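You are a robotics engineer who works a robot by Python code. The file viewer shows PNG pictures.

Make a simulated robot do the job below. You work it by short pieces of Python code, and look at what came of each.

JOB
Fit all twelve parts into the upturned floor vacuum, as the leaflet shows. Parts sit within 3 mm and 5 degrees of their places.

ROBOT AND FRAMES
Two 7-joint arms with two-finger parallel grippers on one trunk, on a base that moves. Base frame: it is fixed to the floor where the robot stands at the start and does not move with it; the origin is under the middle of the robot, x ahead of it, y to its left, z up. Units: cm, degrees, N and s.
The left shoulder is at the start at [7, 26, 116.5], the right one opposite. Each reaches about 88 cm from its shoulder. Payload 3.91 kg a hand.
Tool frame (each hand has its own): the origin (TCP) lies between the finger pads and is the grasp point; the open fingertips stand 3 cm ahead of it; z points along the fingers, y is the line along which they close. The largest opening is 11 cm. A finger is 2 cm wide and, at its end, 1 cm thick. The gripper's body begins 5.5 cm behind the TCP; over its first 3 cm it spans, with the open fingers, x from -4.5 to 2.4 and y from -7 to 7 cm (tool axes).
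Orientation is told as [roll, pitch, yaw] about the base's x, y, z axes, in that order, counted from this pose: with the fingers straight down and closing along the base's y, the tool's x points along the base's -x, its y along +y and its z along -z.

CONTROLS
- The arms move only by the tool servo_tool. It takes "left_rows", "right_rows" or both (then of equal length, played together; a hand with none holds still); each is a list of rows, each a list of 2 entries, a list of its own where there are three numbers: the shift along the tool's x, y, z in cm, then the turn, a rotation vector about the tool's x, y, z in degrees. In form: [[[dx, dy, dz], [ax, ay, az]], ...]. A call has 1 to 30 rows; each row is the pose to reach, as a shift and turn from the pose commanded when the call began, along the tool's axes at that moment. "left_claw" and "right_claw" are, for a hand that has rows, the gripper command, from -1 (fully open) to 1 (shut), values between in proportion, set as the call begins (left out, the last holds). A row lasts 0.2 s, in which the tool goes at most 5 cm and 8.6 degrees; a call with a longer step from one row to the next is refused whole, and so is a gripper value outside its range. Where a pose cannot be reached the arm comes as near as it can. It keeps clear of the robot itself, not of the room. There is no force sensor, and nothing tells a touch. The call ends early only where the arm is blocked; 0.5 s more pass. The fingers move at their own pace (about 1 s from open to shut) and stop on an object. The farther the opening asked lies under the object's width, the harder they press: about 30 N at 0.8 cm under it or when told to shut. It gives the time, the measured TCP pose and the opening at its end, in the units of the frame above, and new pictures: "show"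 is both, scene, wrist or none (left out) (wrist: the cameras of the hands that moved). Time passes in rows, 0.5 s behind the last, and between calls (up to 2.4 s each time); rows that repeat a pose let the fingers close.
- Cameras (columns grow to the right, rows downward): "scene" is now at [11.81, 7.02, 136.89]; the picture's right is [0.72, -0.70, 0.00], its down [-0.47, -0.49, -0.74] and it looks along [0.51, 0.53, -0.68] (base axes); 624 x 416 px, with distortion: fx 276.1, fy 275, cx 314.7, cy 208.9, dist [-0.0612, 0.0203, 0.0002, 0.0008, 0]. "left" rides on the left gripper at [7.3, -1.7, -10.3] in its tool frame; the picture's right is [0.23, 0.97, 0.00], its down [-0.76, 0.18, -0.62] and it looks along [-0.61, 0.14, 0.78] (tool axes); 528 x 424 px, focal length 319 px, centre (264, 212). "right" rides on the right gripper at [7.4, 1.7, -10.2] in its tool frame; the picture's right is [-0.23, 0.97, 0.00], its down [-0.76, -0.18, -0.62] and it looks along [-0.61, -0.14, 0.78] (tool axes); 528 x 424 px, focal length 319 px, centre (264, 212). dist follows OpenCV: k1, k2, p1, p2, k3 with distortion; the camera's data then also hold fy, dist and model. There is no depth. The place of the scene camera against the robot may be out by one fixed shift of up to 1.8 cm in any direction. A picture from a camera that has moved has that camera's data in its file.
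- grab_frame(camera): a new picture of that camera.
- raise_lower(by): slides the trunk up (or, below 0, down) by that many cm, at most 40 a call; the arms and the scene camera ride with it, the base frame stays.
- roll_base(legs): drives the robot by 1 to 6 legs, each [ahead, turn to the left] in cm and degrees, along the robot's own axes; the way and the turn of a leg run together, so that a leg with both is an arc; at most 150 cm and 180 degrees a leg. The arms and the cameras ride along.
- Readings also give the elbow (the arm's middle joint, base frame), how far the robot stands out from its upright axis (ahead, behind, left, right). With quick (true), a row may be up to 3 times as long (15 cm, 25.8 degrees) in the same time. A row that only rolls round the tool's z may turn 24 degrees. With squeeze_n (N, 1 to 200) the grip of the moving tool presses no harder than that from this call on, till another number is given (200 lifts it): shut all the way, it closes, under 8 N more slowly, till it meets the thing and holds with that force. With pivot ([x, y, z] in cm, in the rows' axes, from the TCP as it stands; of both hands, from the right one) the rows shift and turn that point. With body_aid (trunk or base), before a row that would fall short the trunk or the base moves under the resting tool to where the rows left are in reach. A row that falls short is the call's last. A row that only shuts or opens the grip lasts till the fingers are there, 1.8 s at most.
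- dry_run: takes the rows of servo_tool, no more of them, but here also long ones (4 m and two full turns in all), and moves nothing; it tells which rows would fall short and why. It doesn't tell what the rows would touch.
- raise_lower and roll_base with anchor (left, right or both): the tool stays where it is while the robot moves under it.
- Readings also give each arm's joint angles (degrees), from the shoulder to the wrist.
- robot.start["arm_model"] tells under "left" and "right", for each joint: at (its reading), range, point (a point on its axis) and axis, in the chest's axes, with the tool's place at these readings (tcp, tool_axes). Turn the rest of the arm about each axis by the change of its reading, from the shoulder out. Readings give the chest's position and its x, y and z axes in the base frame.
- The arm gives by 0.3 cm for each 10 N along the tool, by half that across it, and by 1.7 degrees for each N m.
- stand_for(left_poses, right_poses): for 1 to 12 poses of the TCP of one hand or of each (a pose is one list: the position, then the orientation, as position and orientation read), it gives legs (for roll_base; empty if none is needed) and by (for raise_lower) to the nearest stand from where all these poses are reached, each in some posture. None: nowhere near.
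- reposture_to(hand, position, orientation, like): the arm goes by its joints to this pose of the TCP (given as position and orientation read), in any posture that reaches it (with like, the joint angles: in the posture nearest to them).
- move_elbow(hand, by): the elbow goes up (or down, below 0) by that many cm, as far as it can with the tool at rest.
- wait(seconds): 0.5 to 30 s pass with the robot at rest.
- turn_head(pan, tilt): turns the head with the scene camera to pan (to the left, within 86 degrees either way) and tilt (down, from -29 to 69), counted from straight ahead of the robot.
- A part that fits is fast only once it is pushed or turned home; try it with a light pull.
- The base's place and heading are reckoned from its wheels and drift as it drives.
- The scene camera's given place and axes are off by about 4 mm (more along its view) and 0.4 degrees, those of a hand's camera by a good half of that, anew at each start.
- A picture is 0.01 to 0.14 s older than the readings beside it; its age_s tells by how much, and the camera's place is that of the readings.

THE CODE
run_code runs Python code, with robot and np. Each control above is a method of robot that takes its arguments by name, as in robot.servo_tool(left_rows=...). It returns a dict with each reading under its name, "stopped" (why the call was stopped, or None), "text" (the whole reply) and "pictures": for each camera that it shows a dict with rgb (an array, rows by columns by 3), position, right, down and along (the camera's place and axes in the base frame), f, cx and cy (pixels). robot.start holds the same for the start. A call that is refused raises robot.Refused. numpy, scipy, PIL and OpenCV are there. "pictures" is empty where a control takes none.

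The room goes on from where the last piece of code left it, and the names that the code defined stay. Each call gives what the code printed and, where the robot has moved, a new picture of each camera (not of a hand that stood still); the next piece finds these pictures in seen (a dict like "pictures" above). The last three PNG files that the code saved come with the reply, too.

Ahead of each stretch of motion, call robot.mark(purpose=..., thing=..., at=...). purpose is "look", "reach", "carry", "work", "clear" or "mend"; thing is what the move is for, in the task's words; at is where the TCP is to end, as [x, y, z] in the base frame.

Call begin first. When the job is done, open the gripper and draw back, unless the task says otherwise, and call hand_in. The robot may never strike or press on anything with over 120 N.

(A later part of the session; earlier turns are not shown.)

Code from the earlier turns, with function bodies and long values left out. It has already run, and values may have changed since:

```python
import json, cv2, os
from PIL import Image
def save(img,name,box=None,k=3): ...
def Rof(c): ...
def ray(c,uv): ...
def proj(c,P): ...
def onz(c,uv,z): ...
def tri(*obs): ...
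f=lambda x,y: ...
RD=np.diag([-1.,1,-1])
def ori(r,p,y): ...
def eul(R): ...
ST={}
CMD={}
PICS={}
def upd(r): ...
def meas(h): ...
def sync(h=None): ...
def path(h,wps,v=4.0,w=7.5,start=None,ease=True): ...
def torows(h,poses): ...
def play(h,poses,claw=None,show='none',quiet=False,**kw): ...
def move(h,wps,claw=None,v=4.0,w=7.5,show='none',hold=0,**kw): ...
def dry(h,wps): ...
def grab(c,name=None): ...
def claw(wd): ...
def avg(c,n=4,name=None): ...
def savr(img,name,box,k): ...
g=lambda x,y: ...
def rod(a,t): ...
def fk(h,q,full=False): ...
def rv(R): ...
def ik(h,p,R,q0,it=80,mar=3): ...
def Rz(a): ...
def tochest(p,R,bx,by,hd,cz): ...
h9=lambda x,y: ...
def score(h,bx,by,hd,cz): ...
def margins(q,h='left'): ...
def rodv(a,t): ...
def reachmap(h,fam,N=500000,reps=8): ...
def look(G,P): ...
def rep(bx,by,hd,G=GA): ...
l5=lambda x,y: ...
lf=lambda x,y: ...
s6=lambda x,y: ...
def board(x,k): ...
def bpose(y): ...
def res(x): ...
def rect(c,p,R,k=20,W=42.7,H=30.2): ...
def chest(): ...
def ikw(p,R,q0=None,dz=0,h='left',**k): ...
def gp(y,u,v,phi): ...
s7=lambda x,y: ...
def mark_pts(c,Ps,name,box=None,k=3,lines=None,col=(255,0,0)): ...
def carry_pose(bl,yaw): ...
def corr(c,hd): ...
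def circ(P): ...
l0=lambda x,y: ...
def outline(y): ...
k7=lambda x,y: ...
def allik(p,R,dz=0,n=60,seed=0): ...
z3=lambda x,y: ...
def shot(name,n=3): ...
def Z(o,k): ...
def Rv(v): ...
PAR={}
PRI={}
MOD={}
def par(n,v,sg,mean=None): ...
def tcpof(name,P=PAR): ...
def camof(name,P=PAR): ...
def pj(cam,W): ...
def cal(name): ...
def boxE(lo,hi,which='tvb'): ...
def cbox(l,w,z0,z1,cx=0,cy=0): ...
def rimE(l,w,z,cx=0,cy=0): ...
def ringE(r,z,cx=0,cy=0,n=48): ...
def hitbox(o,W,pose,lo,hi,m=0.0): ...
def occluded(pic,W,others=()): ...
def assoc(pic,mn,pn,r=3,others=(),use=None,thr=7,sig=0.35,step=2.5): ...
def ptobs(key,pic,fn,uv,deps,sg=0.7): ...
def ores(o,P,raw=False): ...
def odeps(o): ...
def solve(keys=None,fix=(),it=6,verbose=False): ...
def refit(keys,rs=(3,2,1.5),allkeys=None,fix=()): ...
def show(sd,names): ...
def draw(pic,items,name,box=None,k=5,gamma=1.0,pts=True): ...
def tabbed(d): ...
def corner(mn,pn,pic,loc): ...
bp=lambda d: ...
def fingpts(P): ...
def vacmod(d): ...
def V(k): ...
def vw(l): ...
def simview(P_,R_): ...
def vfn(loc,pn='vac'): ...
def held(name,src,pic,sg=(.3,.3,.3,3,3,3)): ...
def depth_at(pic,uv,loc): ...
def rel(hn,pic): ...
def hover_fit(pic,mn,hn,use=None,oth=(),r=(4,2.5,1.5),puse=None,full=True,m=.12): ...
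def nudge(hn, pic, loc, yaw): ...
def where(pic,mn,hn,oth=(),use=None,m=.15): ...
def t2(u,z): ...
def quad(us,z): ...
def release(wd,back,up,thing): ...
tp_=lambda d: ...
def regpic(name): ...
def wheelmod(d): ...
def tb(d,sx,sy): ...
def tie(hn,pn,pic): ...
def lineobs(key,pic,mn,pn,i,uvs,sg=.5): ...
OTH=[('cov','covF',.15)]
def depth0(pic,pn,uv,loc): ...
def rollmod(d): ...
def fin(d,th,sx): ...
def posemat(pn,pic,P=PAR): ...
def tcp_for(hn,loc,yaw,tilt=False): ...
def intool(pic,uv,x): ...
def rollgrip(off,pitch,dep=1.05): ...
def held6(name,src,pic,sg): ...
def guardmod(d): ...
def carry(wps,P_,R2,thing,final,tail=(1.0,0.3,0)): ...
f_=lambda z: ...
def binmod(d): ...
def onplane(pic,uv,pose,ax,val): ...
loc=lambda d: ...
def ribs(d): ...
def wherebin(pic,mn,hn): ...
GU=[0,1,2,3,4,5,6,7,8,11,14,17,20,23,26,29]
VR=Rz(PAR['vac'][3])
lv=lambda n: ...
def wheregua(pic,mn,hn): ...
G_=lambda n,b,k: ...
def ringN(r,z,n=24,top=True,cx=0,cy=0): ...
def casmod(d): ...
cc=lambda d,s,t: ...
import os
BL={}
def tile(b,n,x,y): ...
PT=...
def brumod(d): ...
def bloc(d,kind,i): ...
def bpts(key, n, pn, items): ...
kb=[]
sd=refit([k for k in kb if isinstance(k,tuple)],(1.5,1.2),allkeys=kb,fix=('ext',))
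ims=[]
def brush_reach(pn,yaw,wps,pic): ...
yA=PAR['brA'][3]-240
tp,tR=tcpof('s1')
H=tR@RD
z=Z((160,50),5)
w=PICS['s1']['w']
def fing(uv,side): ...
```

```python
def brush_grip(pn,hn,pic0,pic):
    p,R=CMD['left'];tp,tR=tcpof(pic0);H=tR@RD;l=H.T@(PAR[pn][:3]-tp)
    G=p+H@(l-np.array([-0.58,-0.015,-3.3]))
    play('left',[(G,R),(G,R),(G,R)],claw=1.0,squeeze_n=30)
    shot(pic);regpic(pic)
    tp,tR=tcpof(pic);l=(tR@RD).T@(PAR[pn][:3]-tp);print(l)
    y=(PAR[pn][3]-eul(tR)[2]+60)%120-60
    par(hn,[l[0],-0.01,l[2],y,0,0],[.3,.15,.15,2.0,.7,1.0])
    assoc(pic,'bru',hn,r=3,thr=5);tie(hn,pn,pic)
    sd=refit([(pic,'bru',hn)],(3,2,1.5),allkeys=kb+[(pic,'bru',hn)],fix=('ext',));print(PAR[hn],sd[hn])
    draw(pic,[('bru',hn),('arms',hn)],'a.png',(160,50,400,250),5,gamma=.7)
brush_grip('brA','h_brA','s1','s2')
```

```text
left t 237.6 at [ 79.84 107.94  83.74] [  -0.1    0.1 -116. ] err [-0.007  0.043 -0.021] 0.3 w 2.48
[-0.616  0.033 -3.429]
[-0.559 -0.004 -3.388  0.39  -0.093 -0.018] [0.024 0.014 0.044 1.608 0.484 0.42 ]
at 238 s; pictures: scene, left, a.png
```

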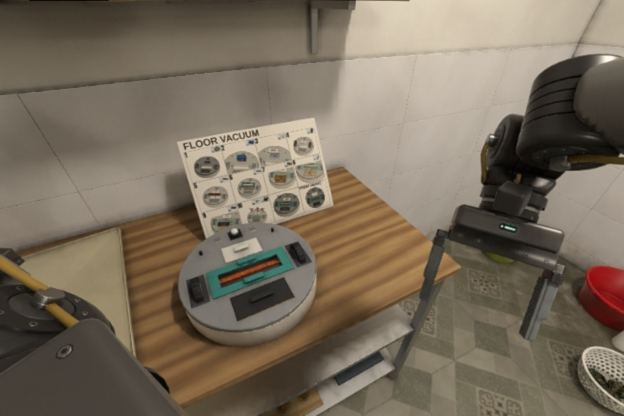

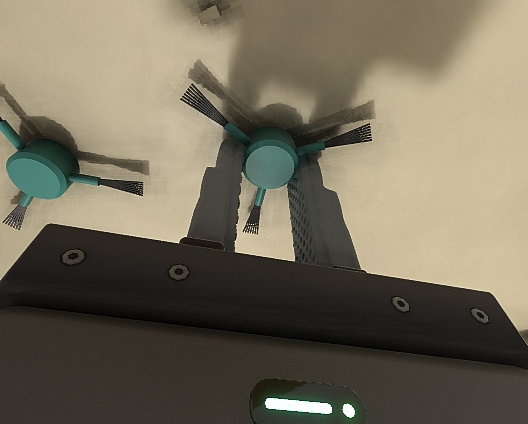

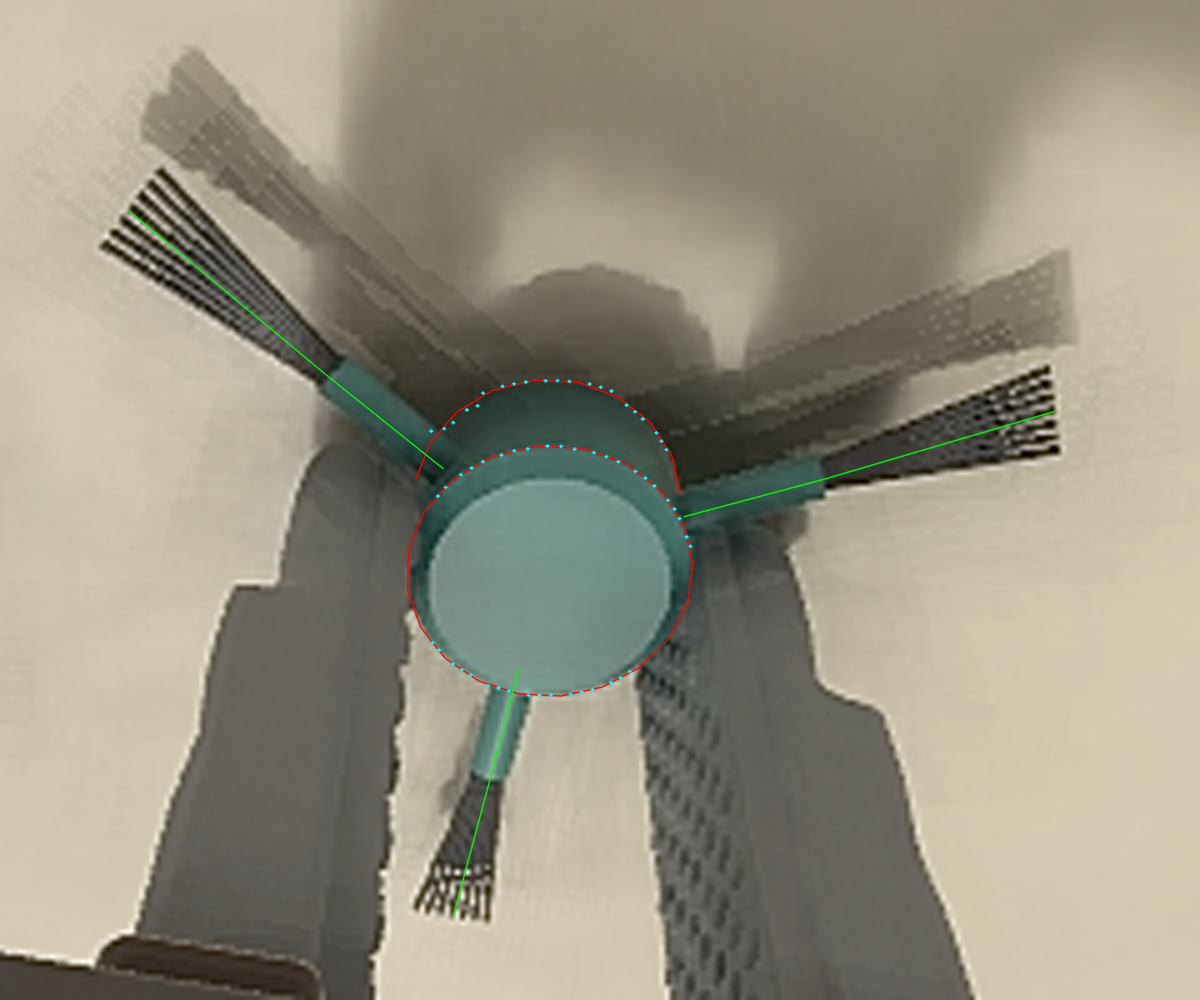

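```python
p,R=CMD['left']
P_,R2=tcp_for('h_brA',[V('pix'),-V('piy'),5.2],180);P_=P_+[0.03,0.1,0.12]
Pf,_=tcp_for('h_brA',[V('pix'),-V('piy'),0],180)
print(P_,Pf,eul(R2))
wps=[(p+[0,0,3],R),(p+[-1,-5,10],ori(0,0,-122)),(np.array([75.,80,98.5]),ori(0,0,-150)),(np.array([73.,57,99.]),R2),(P_+[0,2.5,2.8],R2),(P_+[0,0,1.8],R2)]
if carry(wps,P_,R2,'side brush',Pf):
    par('h_brA2',PAR['h_brA'],[.04,.03,.04,.8,.3,.5])
    shot('s3');regpic('s3')
    assoc('s3','gua','guaF',r=3,use=GU,others=[('bru','h_brA2',.2)]);assoc('s3','bru','h_brA2',r=2,thr=5)
    sd=refit([('s3','gua','guaF'),('s3','bru','h_brA2')],(2.5,1.5,1.3),fix=('ext','d_gua','d_bru','guaF','vac','d_vac'))
    print(PAR['h_brA2'],*rel('h_brA2','s3'),PAR['p_s3'])
    MOD['pin']=lambda d:(ringN(d[0],d[1],10)+ringN(d[0],0,10,top=False),[]);par('d_pin',[.3,.95],[.1,.2])
    par('pinR',[*vw([V('pix'),-V('piy'),0]),0],[.15,.15,.03,.1]);par('pinL',[*vw([V('pix'),V('piy'),0]),0],[.15,.15,.03,.1])
    draw('s3',[('pin','pinR'),('bru','h_brA2'),('gua','guaF'),('cov','covF'),('cas','casF'),('wh','whAF'),('wh','whBF')],'a.png',(0,0,528,290),2.5,gamma=.7)
    draw('s3',[('pin','pinR'),('bru','h_brA2')],'b.png',(235,85,315,165),12,gamma=.6)
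```

```text
[72.692 45.799 95.827] [72.662 45.699 90.507] [   0.       0.    -176.471]
every row is in reach
left t 242.3 at [72.69 45.56 95.7 ] [   0.     0.2 -176.4] err [-0.002 -0.239 -0.127] 0.2 w 2.48
[-49.5, 138.7, 21.6, 98.0, -47.9, 23.9, 20.2]
[-0.547 -0.004 -3.4    0.33  -0.093 -0.144] [ 9.449 -9.467  5.287] [ -0.077   0.014 179.93 ] [ 0.07  -0.005  0.048 -0.017 -0.009 -0.067]
at 242 s; pictures: scene, left, a.png, b.png
```

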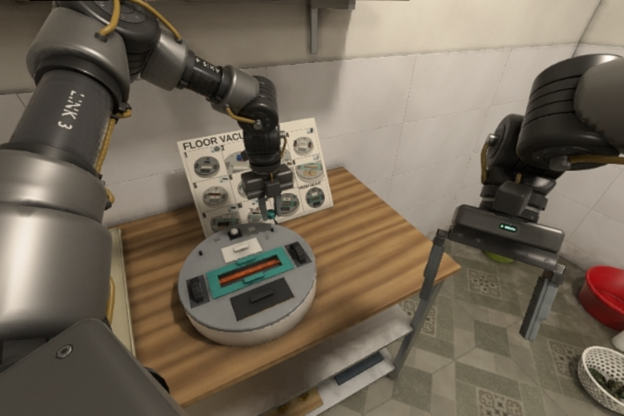

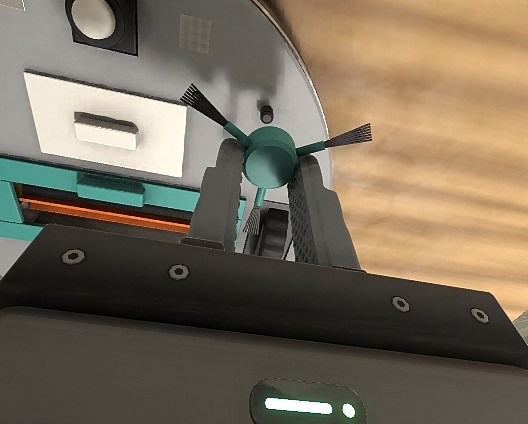

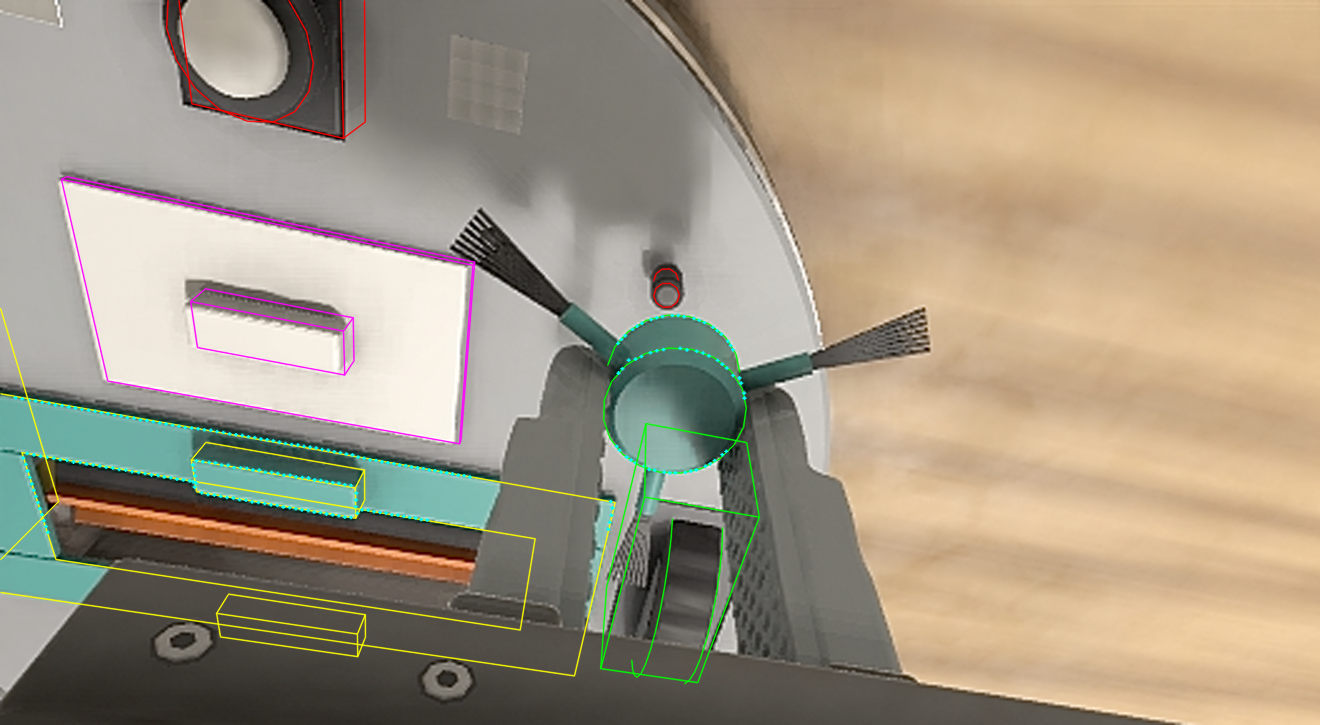

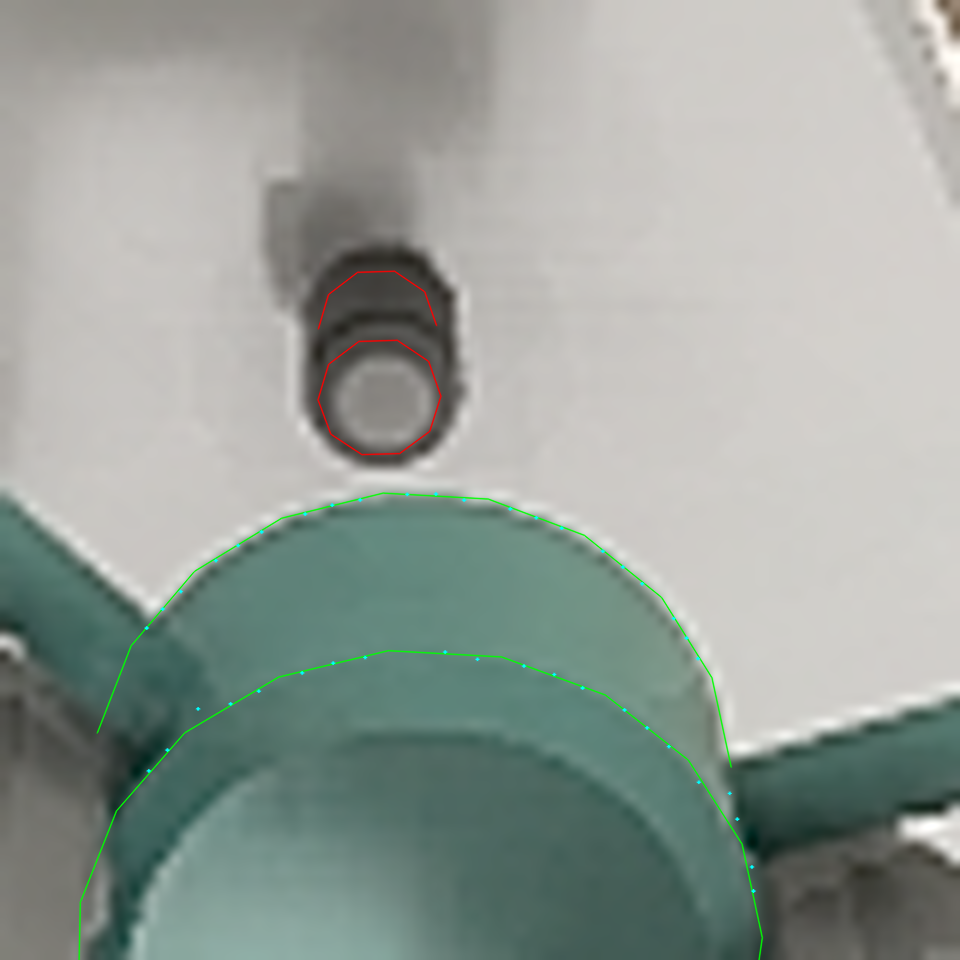

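```python
MOD['pin']=lambda d:(ringN(d[0],d[1],8)[:]+ringN(d[0],0,8,top=False),[]);par('d_pin',[.4,.87],[.05,.15])
def pinobs(key,pic,pn,r=2):
    # outline of the pin: ring edges that are silhouettes
    E=np.array(MOD['pin'](PAR['d_pin'])[0],float);o=camof(pic)[0]-PAR[pn][:3]
    use=[i for i,e in enumerate(E) if (i<8 and o@e[2]<1.5) or (i>=8 and o@e[2]>0)]
    assoc(pic,'pin',pn,r=r,use=use,sig=.25)
CT=[0,3,6,9,12,15,18,21]
def refs(pic,hn,r=3):
    o=[('bru',hn,.25)];assoc(pic,'gua','guaF',r=r,use=GU,others=o);assoc(pic,'cov','covF',r=r,use=CT,others=o);assoc(pic,'vac','vac',r=r,use=[20,21,22,23],others=o+[('cas','casF',0)])
    return [(pic,'gua','guaF'),(pic,'cov','covF'),(pic,'vac','vac')]
FX=('ext','d_gua','d_bru','d_cov','guaF','covF','vac','d_vac','d_cas')
kr=refs('s3','h_brA2',2);refit(kr,(2,1.3),fix=FX);print(PAR['p_s3'])
pinobs(0,'s3','pinR');sd=refit([('s3','pin','pinR')],(2,1.5,1.2),fix=FX+('p_s3',));print(lv('pinR'),PAR['d_pin'],sd['pinR'],*rel('h_brA2','s3'))
draw('s3',[('pin','pinR'),('bru','h_brA2')],'b.png',(235,85,315,165),12,gamma=.6)
draw('s3',[('cov','covF'),('gua','guaF'),('vac','vac')],'a.png',(0,0,300,260),4,gamma=.9)
```

```text
[ 0.079 -0.042 -0.011 -0.004  0.132 -0.122]
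[ 9.428 -9.436 -0.   ] [0.406 0.929] [0.021 0.011 0.03  0.1  ] [ 9.448 -9.504  5.226] [ -0.1    -0.125 179.875]
at 242 s; pictures: b.png, a.png
```

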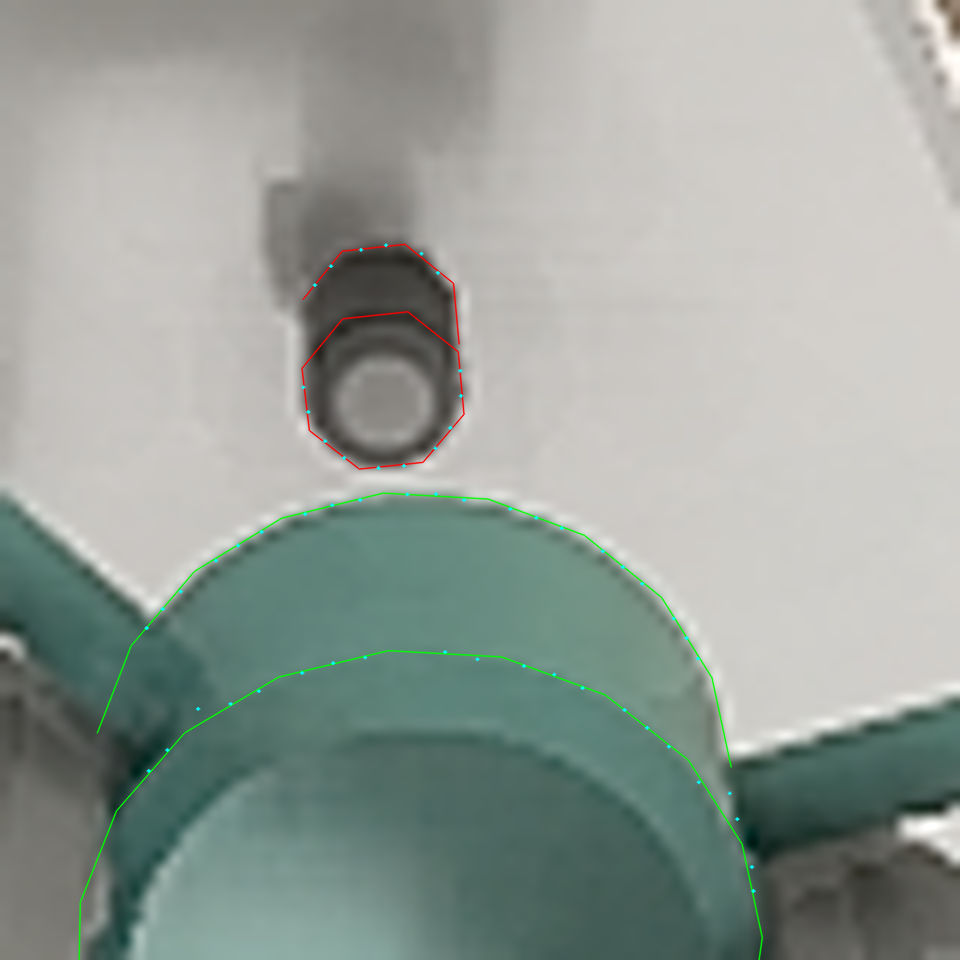

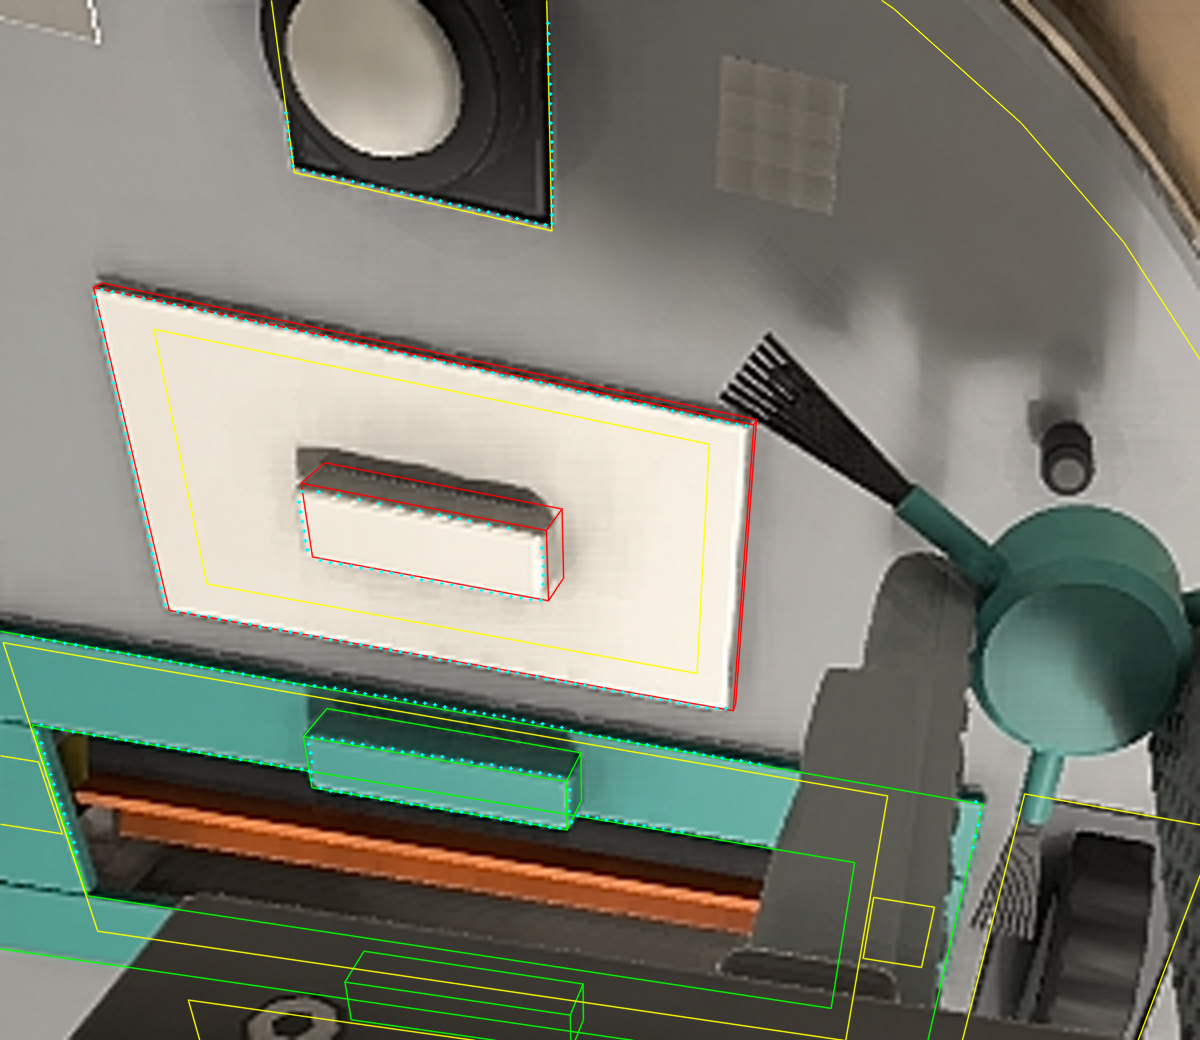

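```python
PRI['covF']=(PAR['covF'].copy(),np.array([.2,.2,.1,.5]))
kk=[]
for n in ['k3','k4','k5','k6','d6']:
    assoc(n,'cov','covF',r=2,use=CT);kk+=[(n,'cov','covF'),(n,'gua','guaF')]
kk+=[('k3','vac','vac')]+kr
refit(kk,(2,1.3),fix=tuple(f for f in FX if f!='covF'));print(lv('covF'),PAR['covF'][3],PAR['p_s3'])
sd=refit([('s3','pin','pinR')],(1.5,1.2),fix=FX+('p_s3',));pl=lv('pinR');print(pl,PAR['d_pin'],*rel('h_brA2','s3'))
P1,R1=nudge('h_brA2','s3',[pl[0],pl[1],1.45],180)
play('left',[(P1+[0,0,d],R1) for d in (2.8,1.4,0.5,0.15,0)])
def wherebr(pic,hn):
    shot(pic);regpic(pic);k_=refs(pic,hn,3);refit(k_,(3,2,1.3),fix=FX)
    print('rel',*rel(hn,pic),'tcp-cmd',tcpof(pic)[0]-PICS[pic]['cmd'][0],'pic',PAR['p_'+pic])
wherebr('s4','h_brA2')
draw('s4',[('cov','covF'),('gua','guaF'),('vac','vac'),('bru','h_brA2'),('pin','pinR')],'a.png',(0,0,380,260),3.5,gamma=.9)
```

```text
[ 6.231 -0.032  0.032] 93.69477241712794 [ 0.097 -0.064  0.024  0.041  0.113 -0.157]
[ 9.435 -9.456 -0.   ] [0.406 0.931] [ 9.466 -9.524  5.261] [ -0.144  -0.103 179.84 ]
left t 243.6 at [72.68 45.86 91.88] [   0.     0.2 -176.4] err [ 0.023 -0.003 -0.135] 0.2 w 2.48
rel [ 9.46  -9.287  1.384] [ -0.099  -0.015 179.996] tcp-cmd [ 0.074 -0.053 -0.114] pic [ 0.079 -0.028 -0.026  0.063  0.037 -0.009]
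at 244 s; pictures: scene, left, a.png
```

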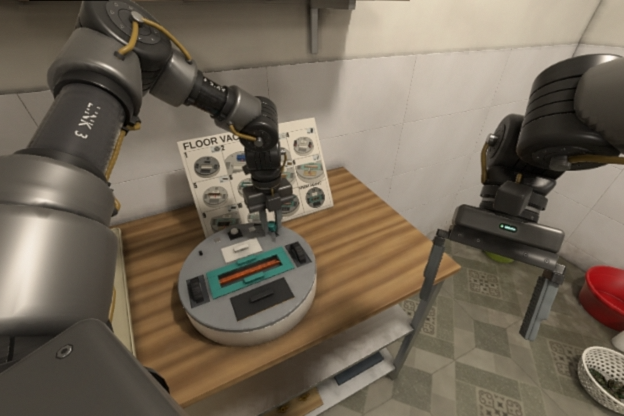

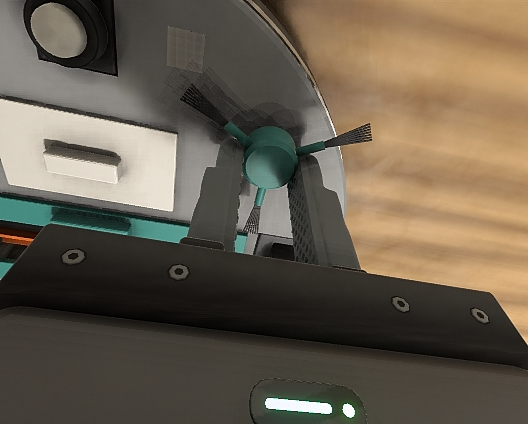

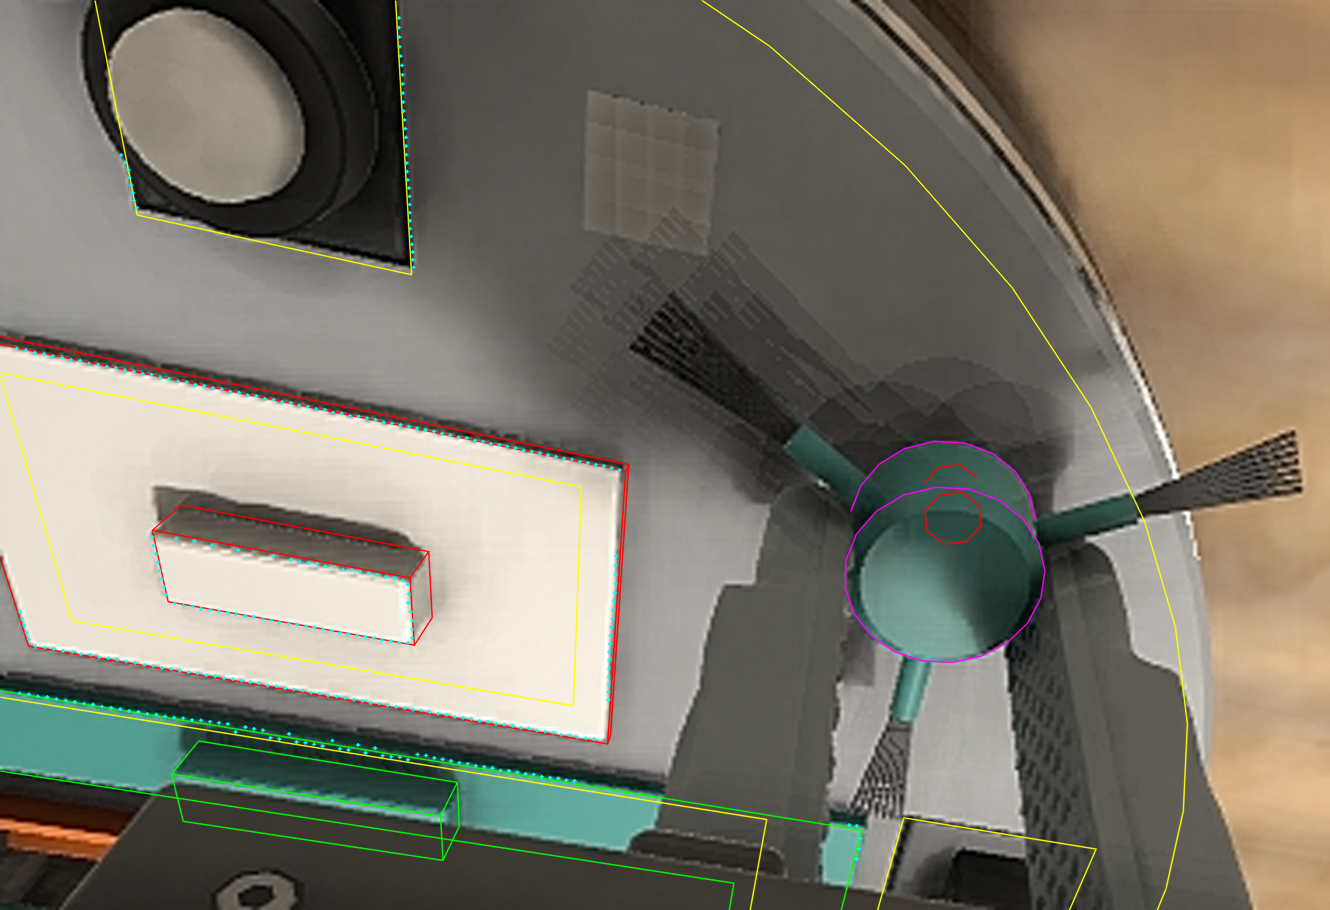

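```python
P1,R1=nudge('h_brA2','s4',[pl[0],pl[1]+0.015,1.25],180)
print(P1-CMD['left'][0])
play('left',[(P1,R1),(P1-[0,0,.15],R1),(P1-[0,0,.45],R1),(P1-[0,0,.75],R1)])
wherebr('s5','h_brA2')
draw('s5',[('cov','covF'),('gua','guaF'),('vac','vac'),('bru','h_brA2'),('pin','pinR'),('arms','h_brA2')],'a.png',(150,60,400,250),5,gamma=.7,pts=False)
```

```text
[-0.014 -0.155 -0.134]
left t 244.9 at [72.62 45.69 90.79] [   0.     0.3 -176.4] err [-0.022 -0.018 -0.341] 0.3 w 2.48
rel [ 9.416 -9.441  0.443] [  -0.102    0.089 -179.885] tcp-cmd [ 0.049 -0.056 -0.172] pic [ 0.093 -0.046  0.007  0.013 -0.008  0.121]
at 245 s; pictures: scene, left, a.png
```

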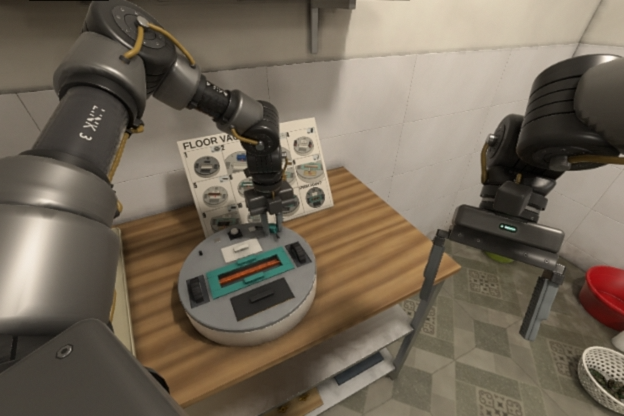

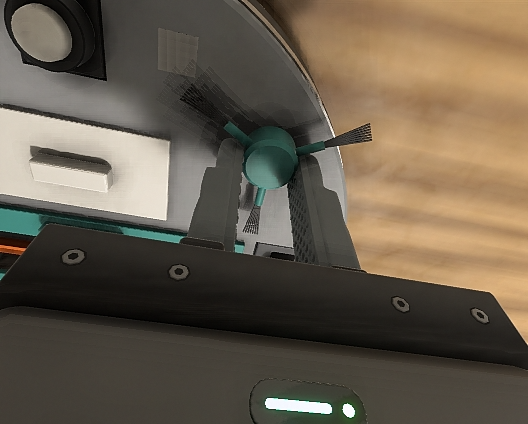

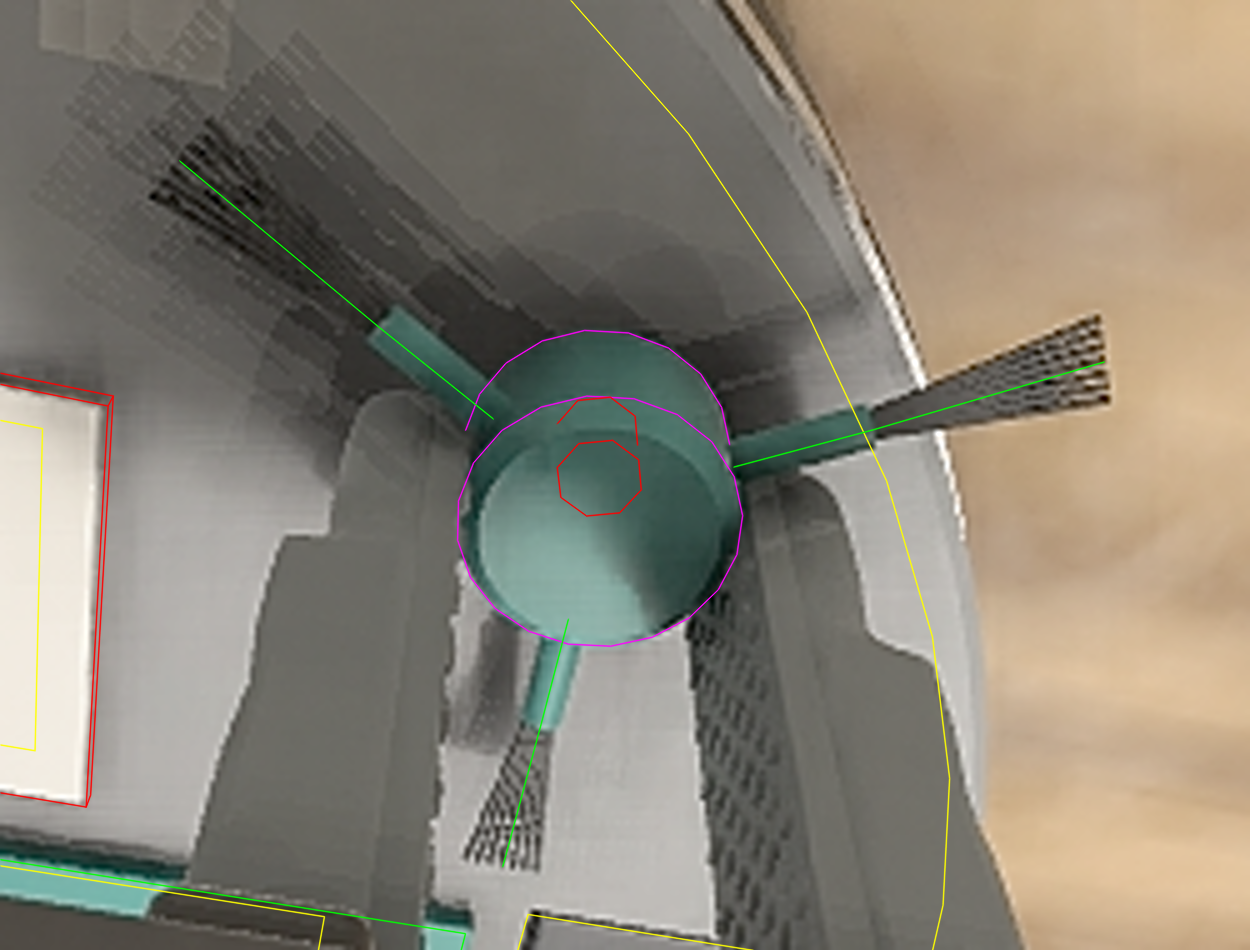

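```python
p,R=CMD['left']
robot.mark(purpose='work',thing='side brush',at=(p-[0,0,.5]).round(1).tolist())
play('left',[(p-[0,0,d],R) for d in (0.35,0.7,0.95)])
wherebr('s6','h_brA2')
draw('s6',[('cov','covF'),('gua','guaF'),('vac','vac'),('bru','h_brA2'),('pin','pinR'),('arms','h_brA2')],'a.png',(150,60,400,250),5,gamma=.7,pts=False)
```

```text
left t 245.6 at [72.66 45.77 90.52] [   0.1    0.2 -176.5] err [0.018 0.062 0.339] 0.3 w 2.48
rel [ 9.458 -9.423  0.037] [  -0.028    0.204 -179.882] tcp-cmd [ 0.083 -0.031  0.371] pic [ 0.132 -0.061 -0.001  0.02  -0.068  0.155]
at 246 s; pictures: scene, left, a.png
```

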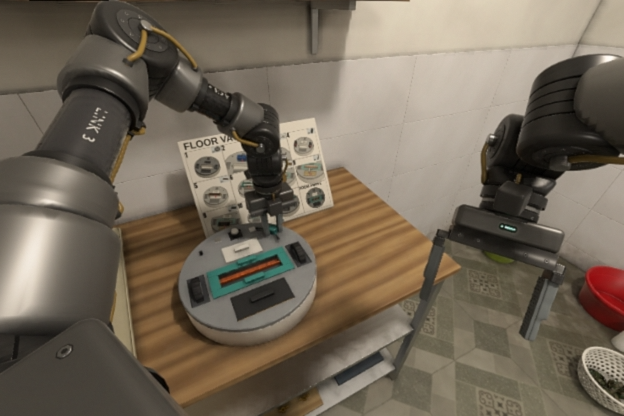

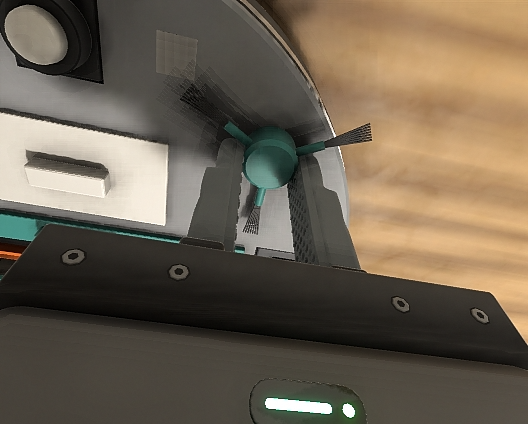

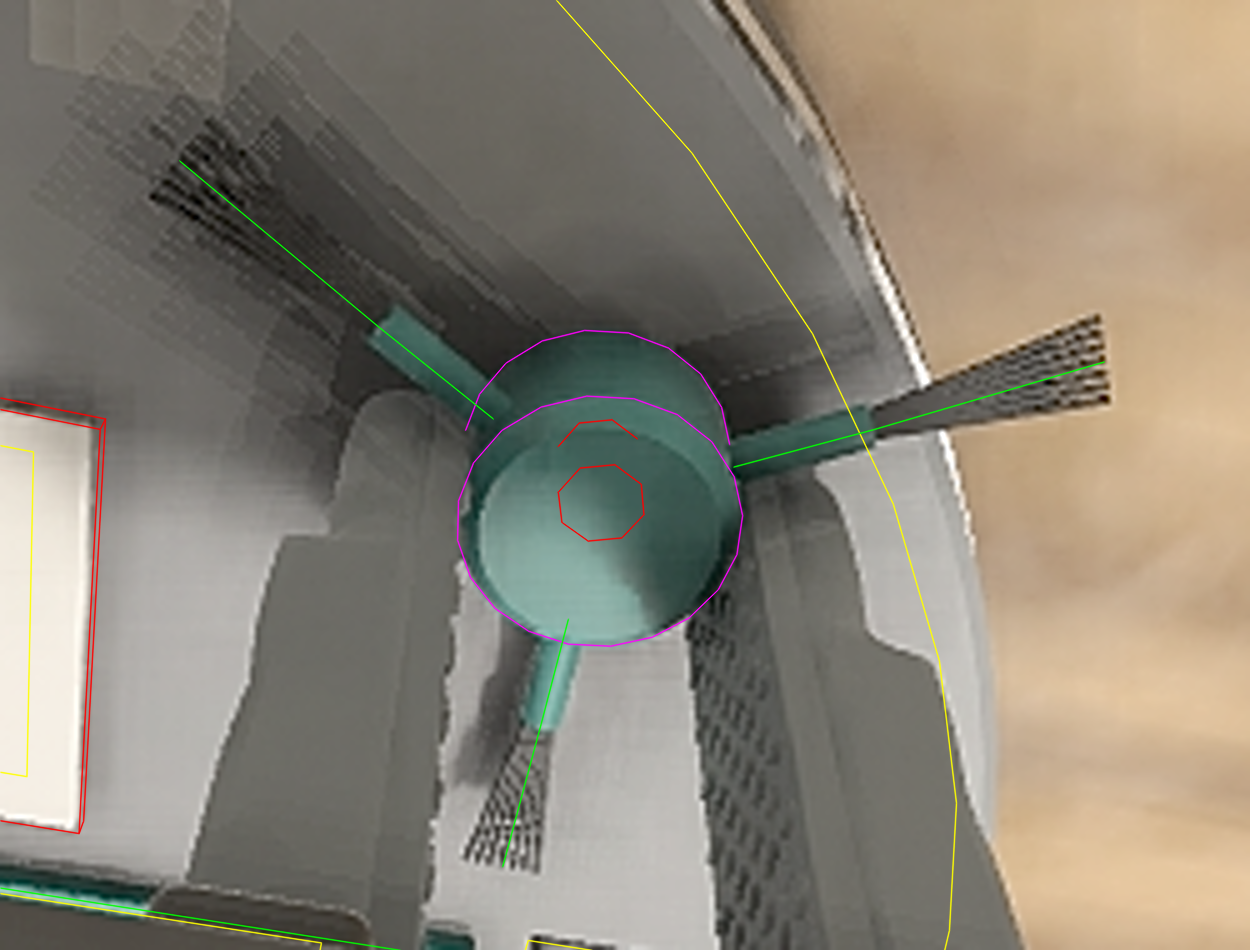

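```python
p,R=CMD['left'];PB=p.copy()
play('left',[(p+[0,0,.5],R),(p+[0,0,.8],R)])
wherebr('s7','h_brA2')
draw('s7',[('cov','covF'),('gua','guaF'),('vac','vac'),('bru','h_brA2'),('pin','pinR'),('arms','h_brA2')],'a.png',(150,60,400,250),4,gamma=.7,pts=False)
```

```text
left t 246.5 at [72.68 45.56 90.81] [   0.     0.1 -176.5] err [ 0.038 -0.148 -0.171] 0.2 w 2.48
rel [ 9.458 -9.474  0.433] [  -0.11     0.015 -179.927] tcp-cmd [ 0.097 -0.086 -0.031] pic [ 0.077 -0.031  0.061  0.027 -0.015  0.137]
at 246 s; pictures: scene, left, a.png
```

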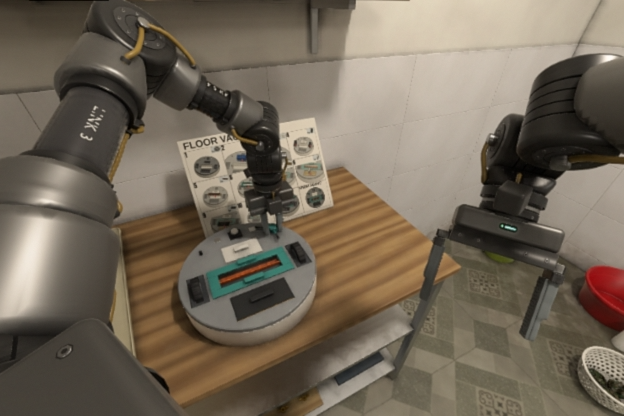

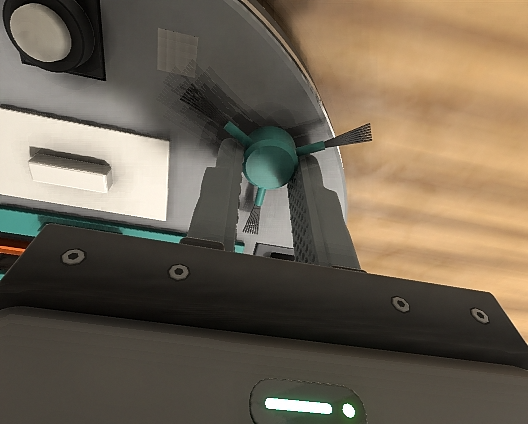

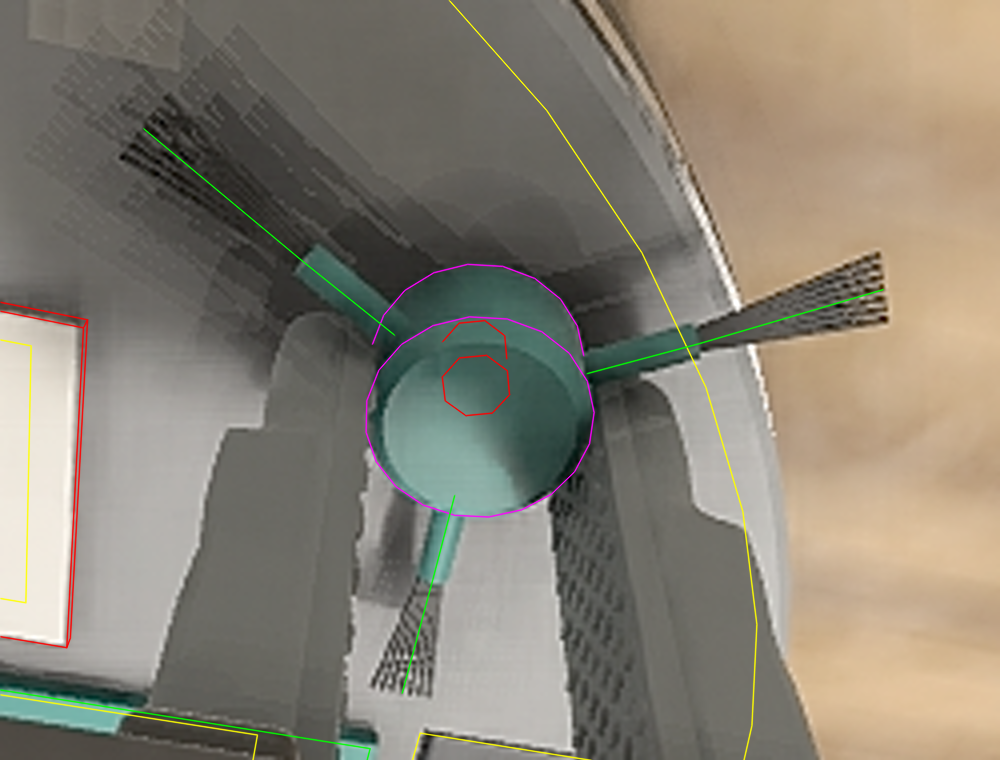

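```python
R=CMD['left'][1];q=PB+VR@np.array([-0.01,0.02,0])
play('left',[(q+[0,0,d],R) for d in (0.4,0.0,-0.3,-0.45)])
wherebr('s8','h_brA2')
draw('s8',[('cov','covF'),('gua','guaF'),('vac','vac'),('bru','h_brA2'),('pin','pinR'),('arms','h_brA2')],'a.png',(150,60,400,250),4,gamma=.7,pts=False)
play('left',[(q+[0,0,d],R) for d in (0.2,0.55)])
wherebr('s9','h_brA2')
```

```text
left t 247.4 at [72.65 45.74 90.52] [   0.2    0.6 -176.3] err [0.019 0.013 0.789] 0.6 w 2.48
rel [ 9.464 -9.466  0.05 ] [   0.149    0.462 -179.842] tcp-cmd [ 0.087 -0.084  0.831] pic [ 0.12  -0.056  0.026  0.026 -0.04   0.127]
left t 248.2 at [72.72 45.64 90.58] [   0.     0.2 -176.5] err [ 0.089 -0.087 -0.151] 0.3 w 2.48
rel [ 9.449 -9.449  0.167] [  -0.084    0.102 -179.932] tcp-cmd [ 0.093 -0.079 -0.048] pic [ 0.103 -0.067  0.001  0.016 -0.059  0.161]
at 248 s; pictures: scene, a.png
```

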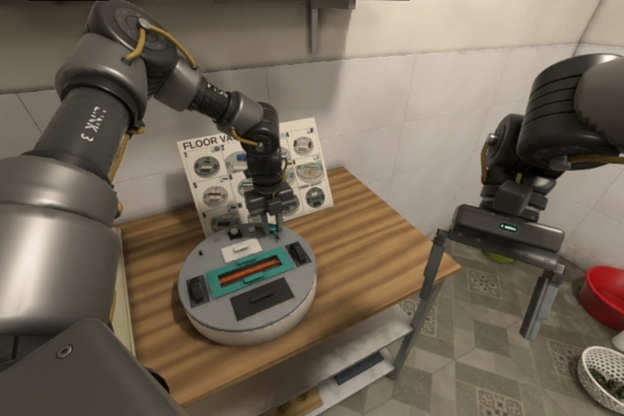

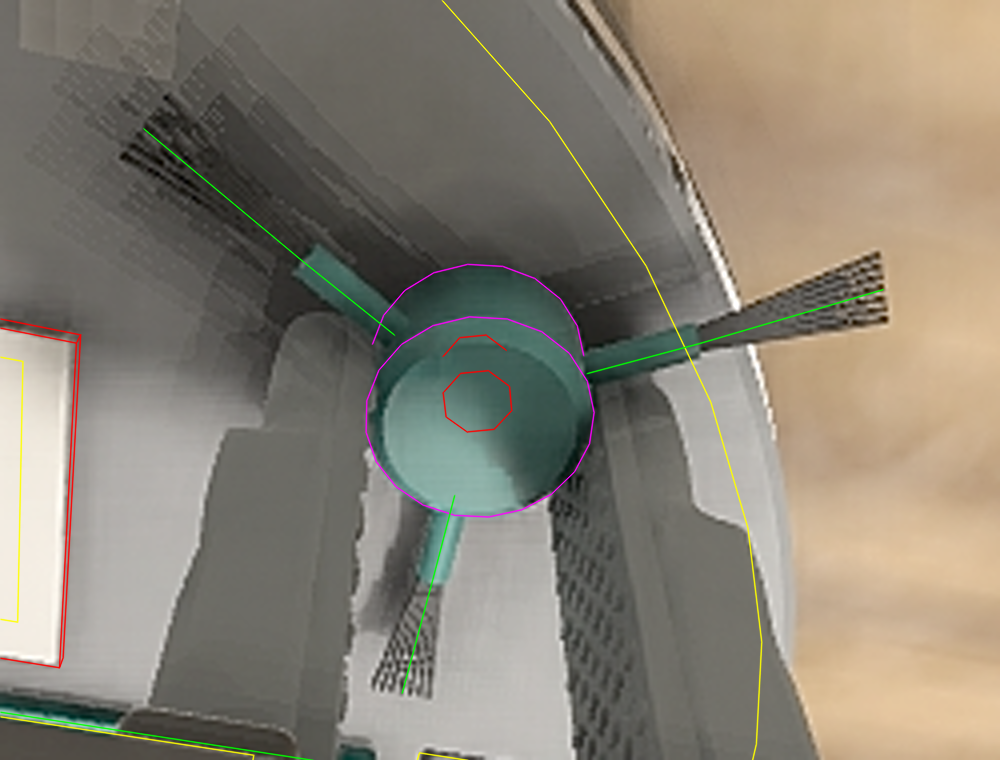

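```python
release(4.4,-0.15,5.0,'side brush')
shot('s10');regpic('s10');k_=refs('s10','h_brA2',3);refit(k_,(3,2,1.3),fix=FX)
par('brAF',[*vw([pl[0],pl[1],0]),PAR['vac'][3]+180],[.2,.2,.2,3])
assoc('s10','bru','brAF',r=2,thr=5);refit([('s10','bru','brAF')],(2,1.3),fix=FX+('p_s10',));print(lv('brAF'))
draw('s10',[('bru','brAF'),('arms','brAF')],'a.png',(160,20,400,220),5,gamma=.7)
```

```text
opened to 4.37
left t 249.8 at [72.66 45.74 95.41] [   0.1    0.2 -176.5] err [ 0.029  0.013 -0.171] 0.3 w 4.37
[ 9.407 -9.448  0.017]
at 250 s; pictures: scene, left, a.png
```

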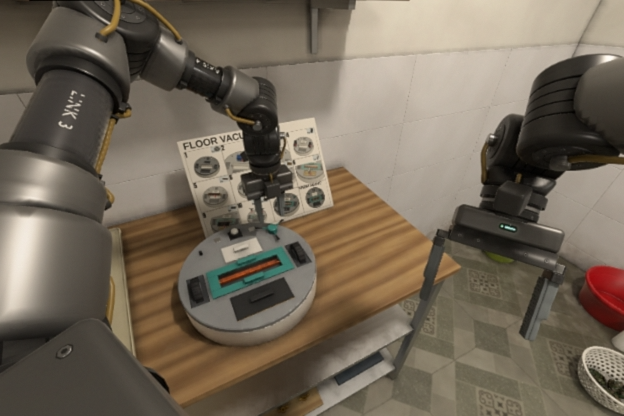

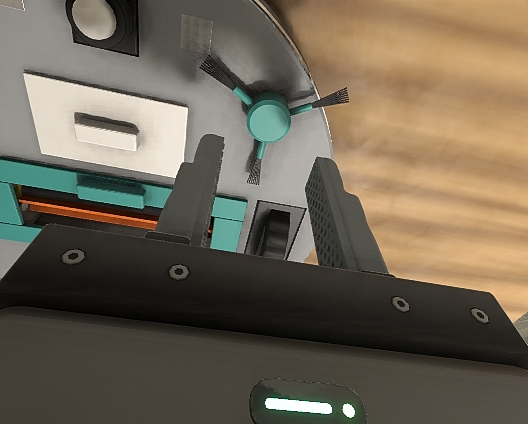

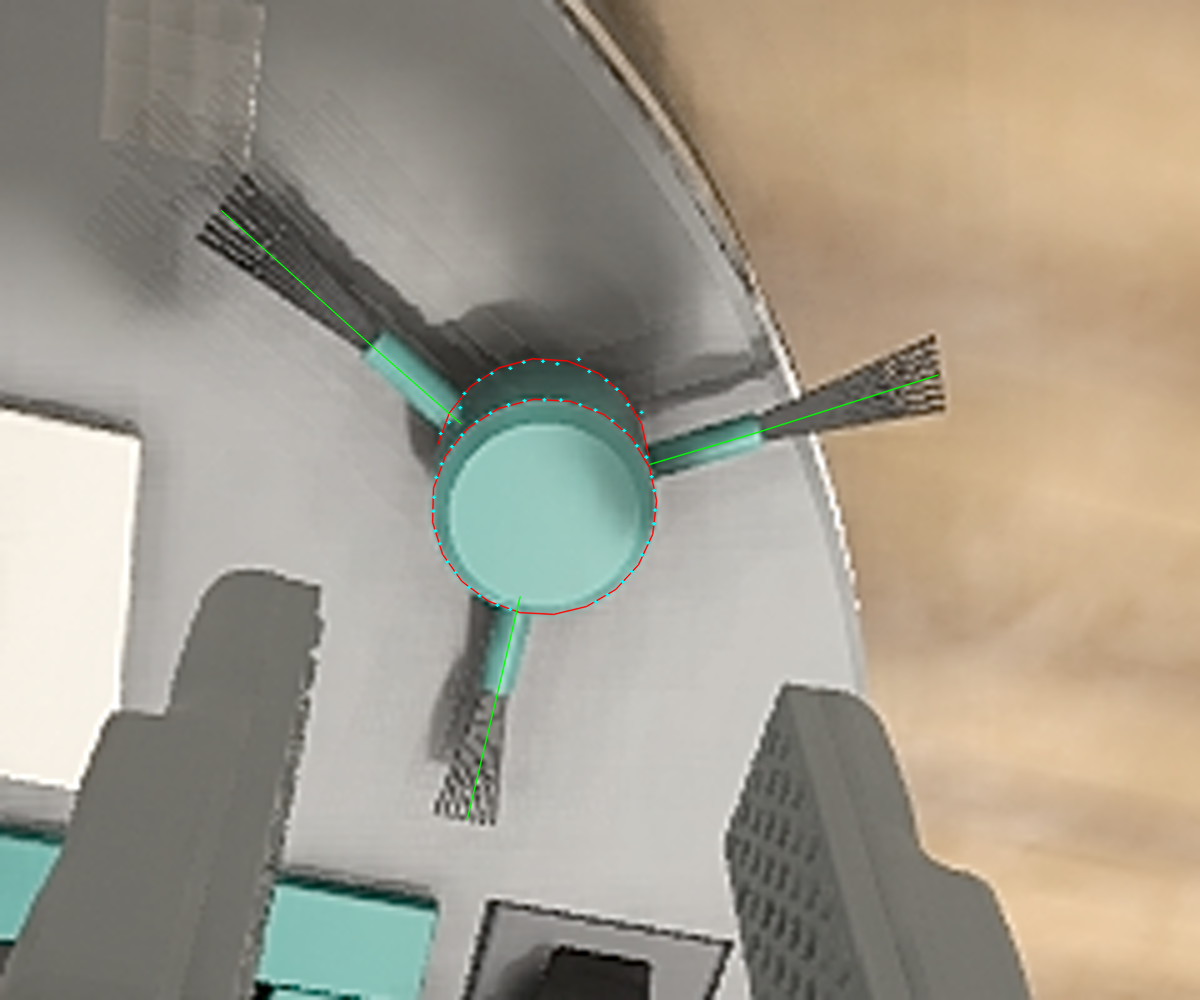

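```python
yB=PAR['brB'][3]-240
brush_reach('brB',yB,lambda G,RG:[(np.array([72.3,57,97.5]),ori(0,0,-172)),(np.array([70.5,88,96.]),ori(0,0,-156)),(G+[0,-2.5,6.5],RG)],'t1')
```

```text
every row is in reach
left t 254.5 at [ 68.98 110.06  84.18] [  -0.2    0.2 -146.3] err [0.084 0.058 0.005] 0.4 w 4.37
[52.7, 124.0, -118.7, 88.9, -29.3, 20.5, -26.1]
[ 69.368 110.327  80.316  94.012] [1.301 1.497 2.605 1.    4.68  0.944 0.967] [ 0.011 -0.037  0.006 -0.    -0.003 -0.   ]
in hand [-0.509 -0.018 -3.879] [  -0.189    0.226 -146.287]
at 255 s; pictures: scene, left, a.png
```

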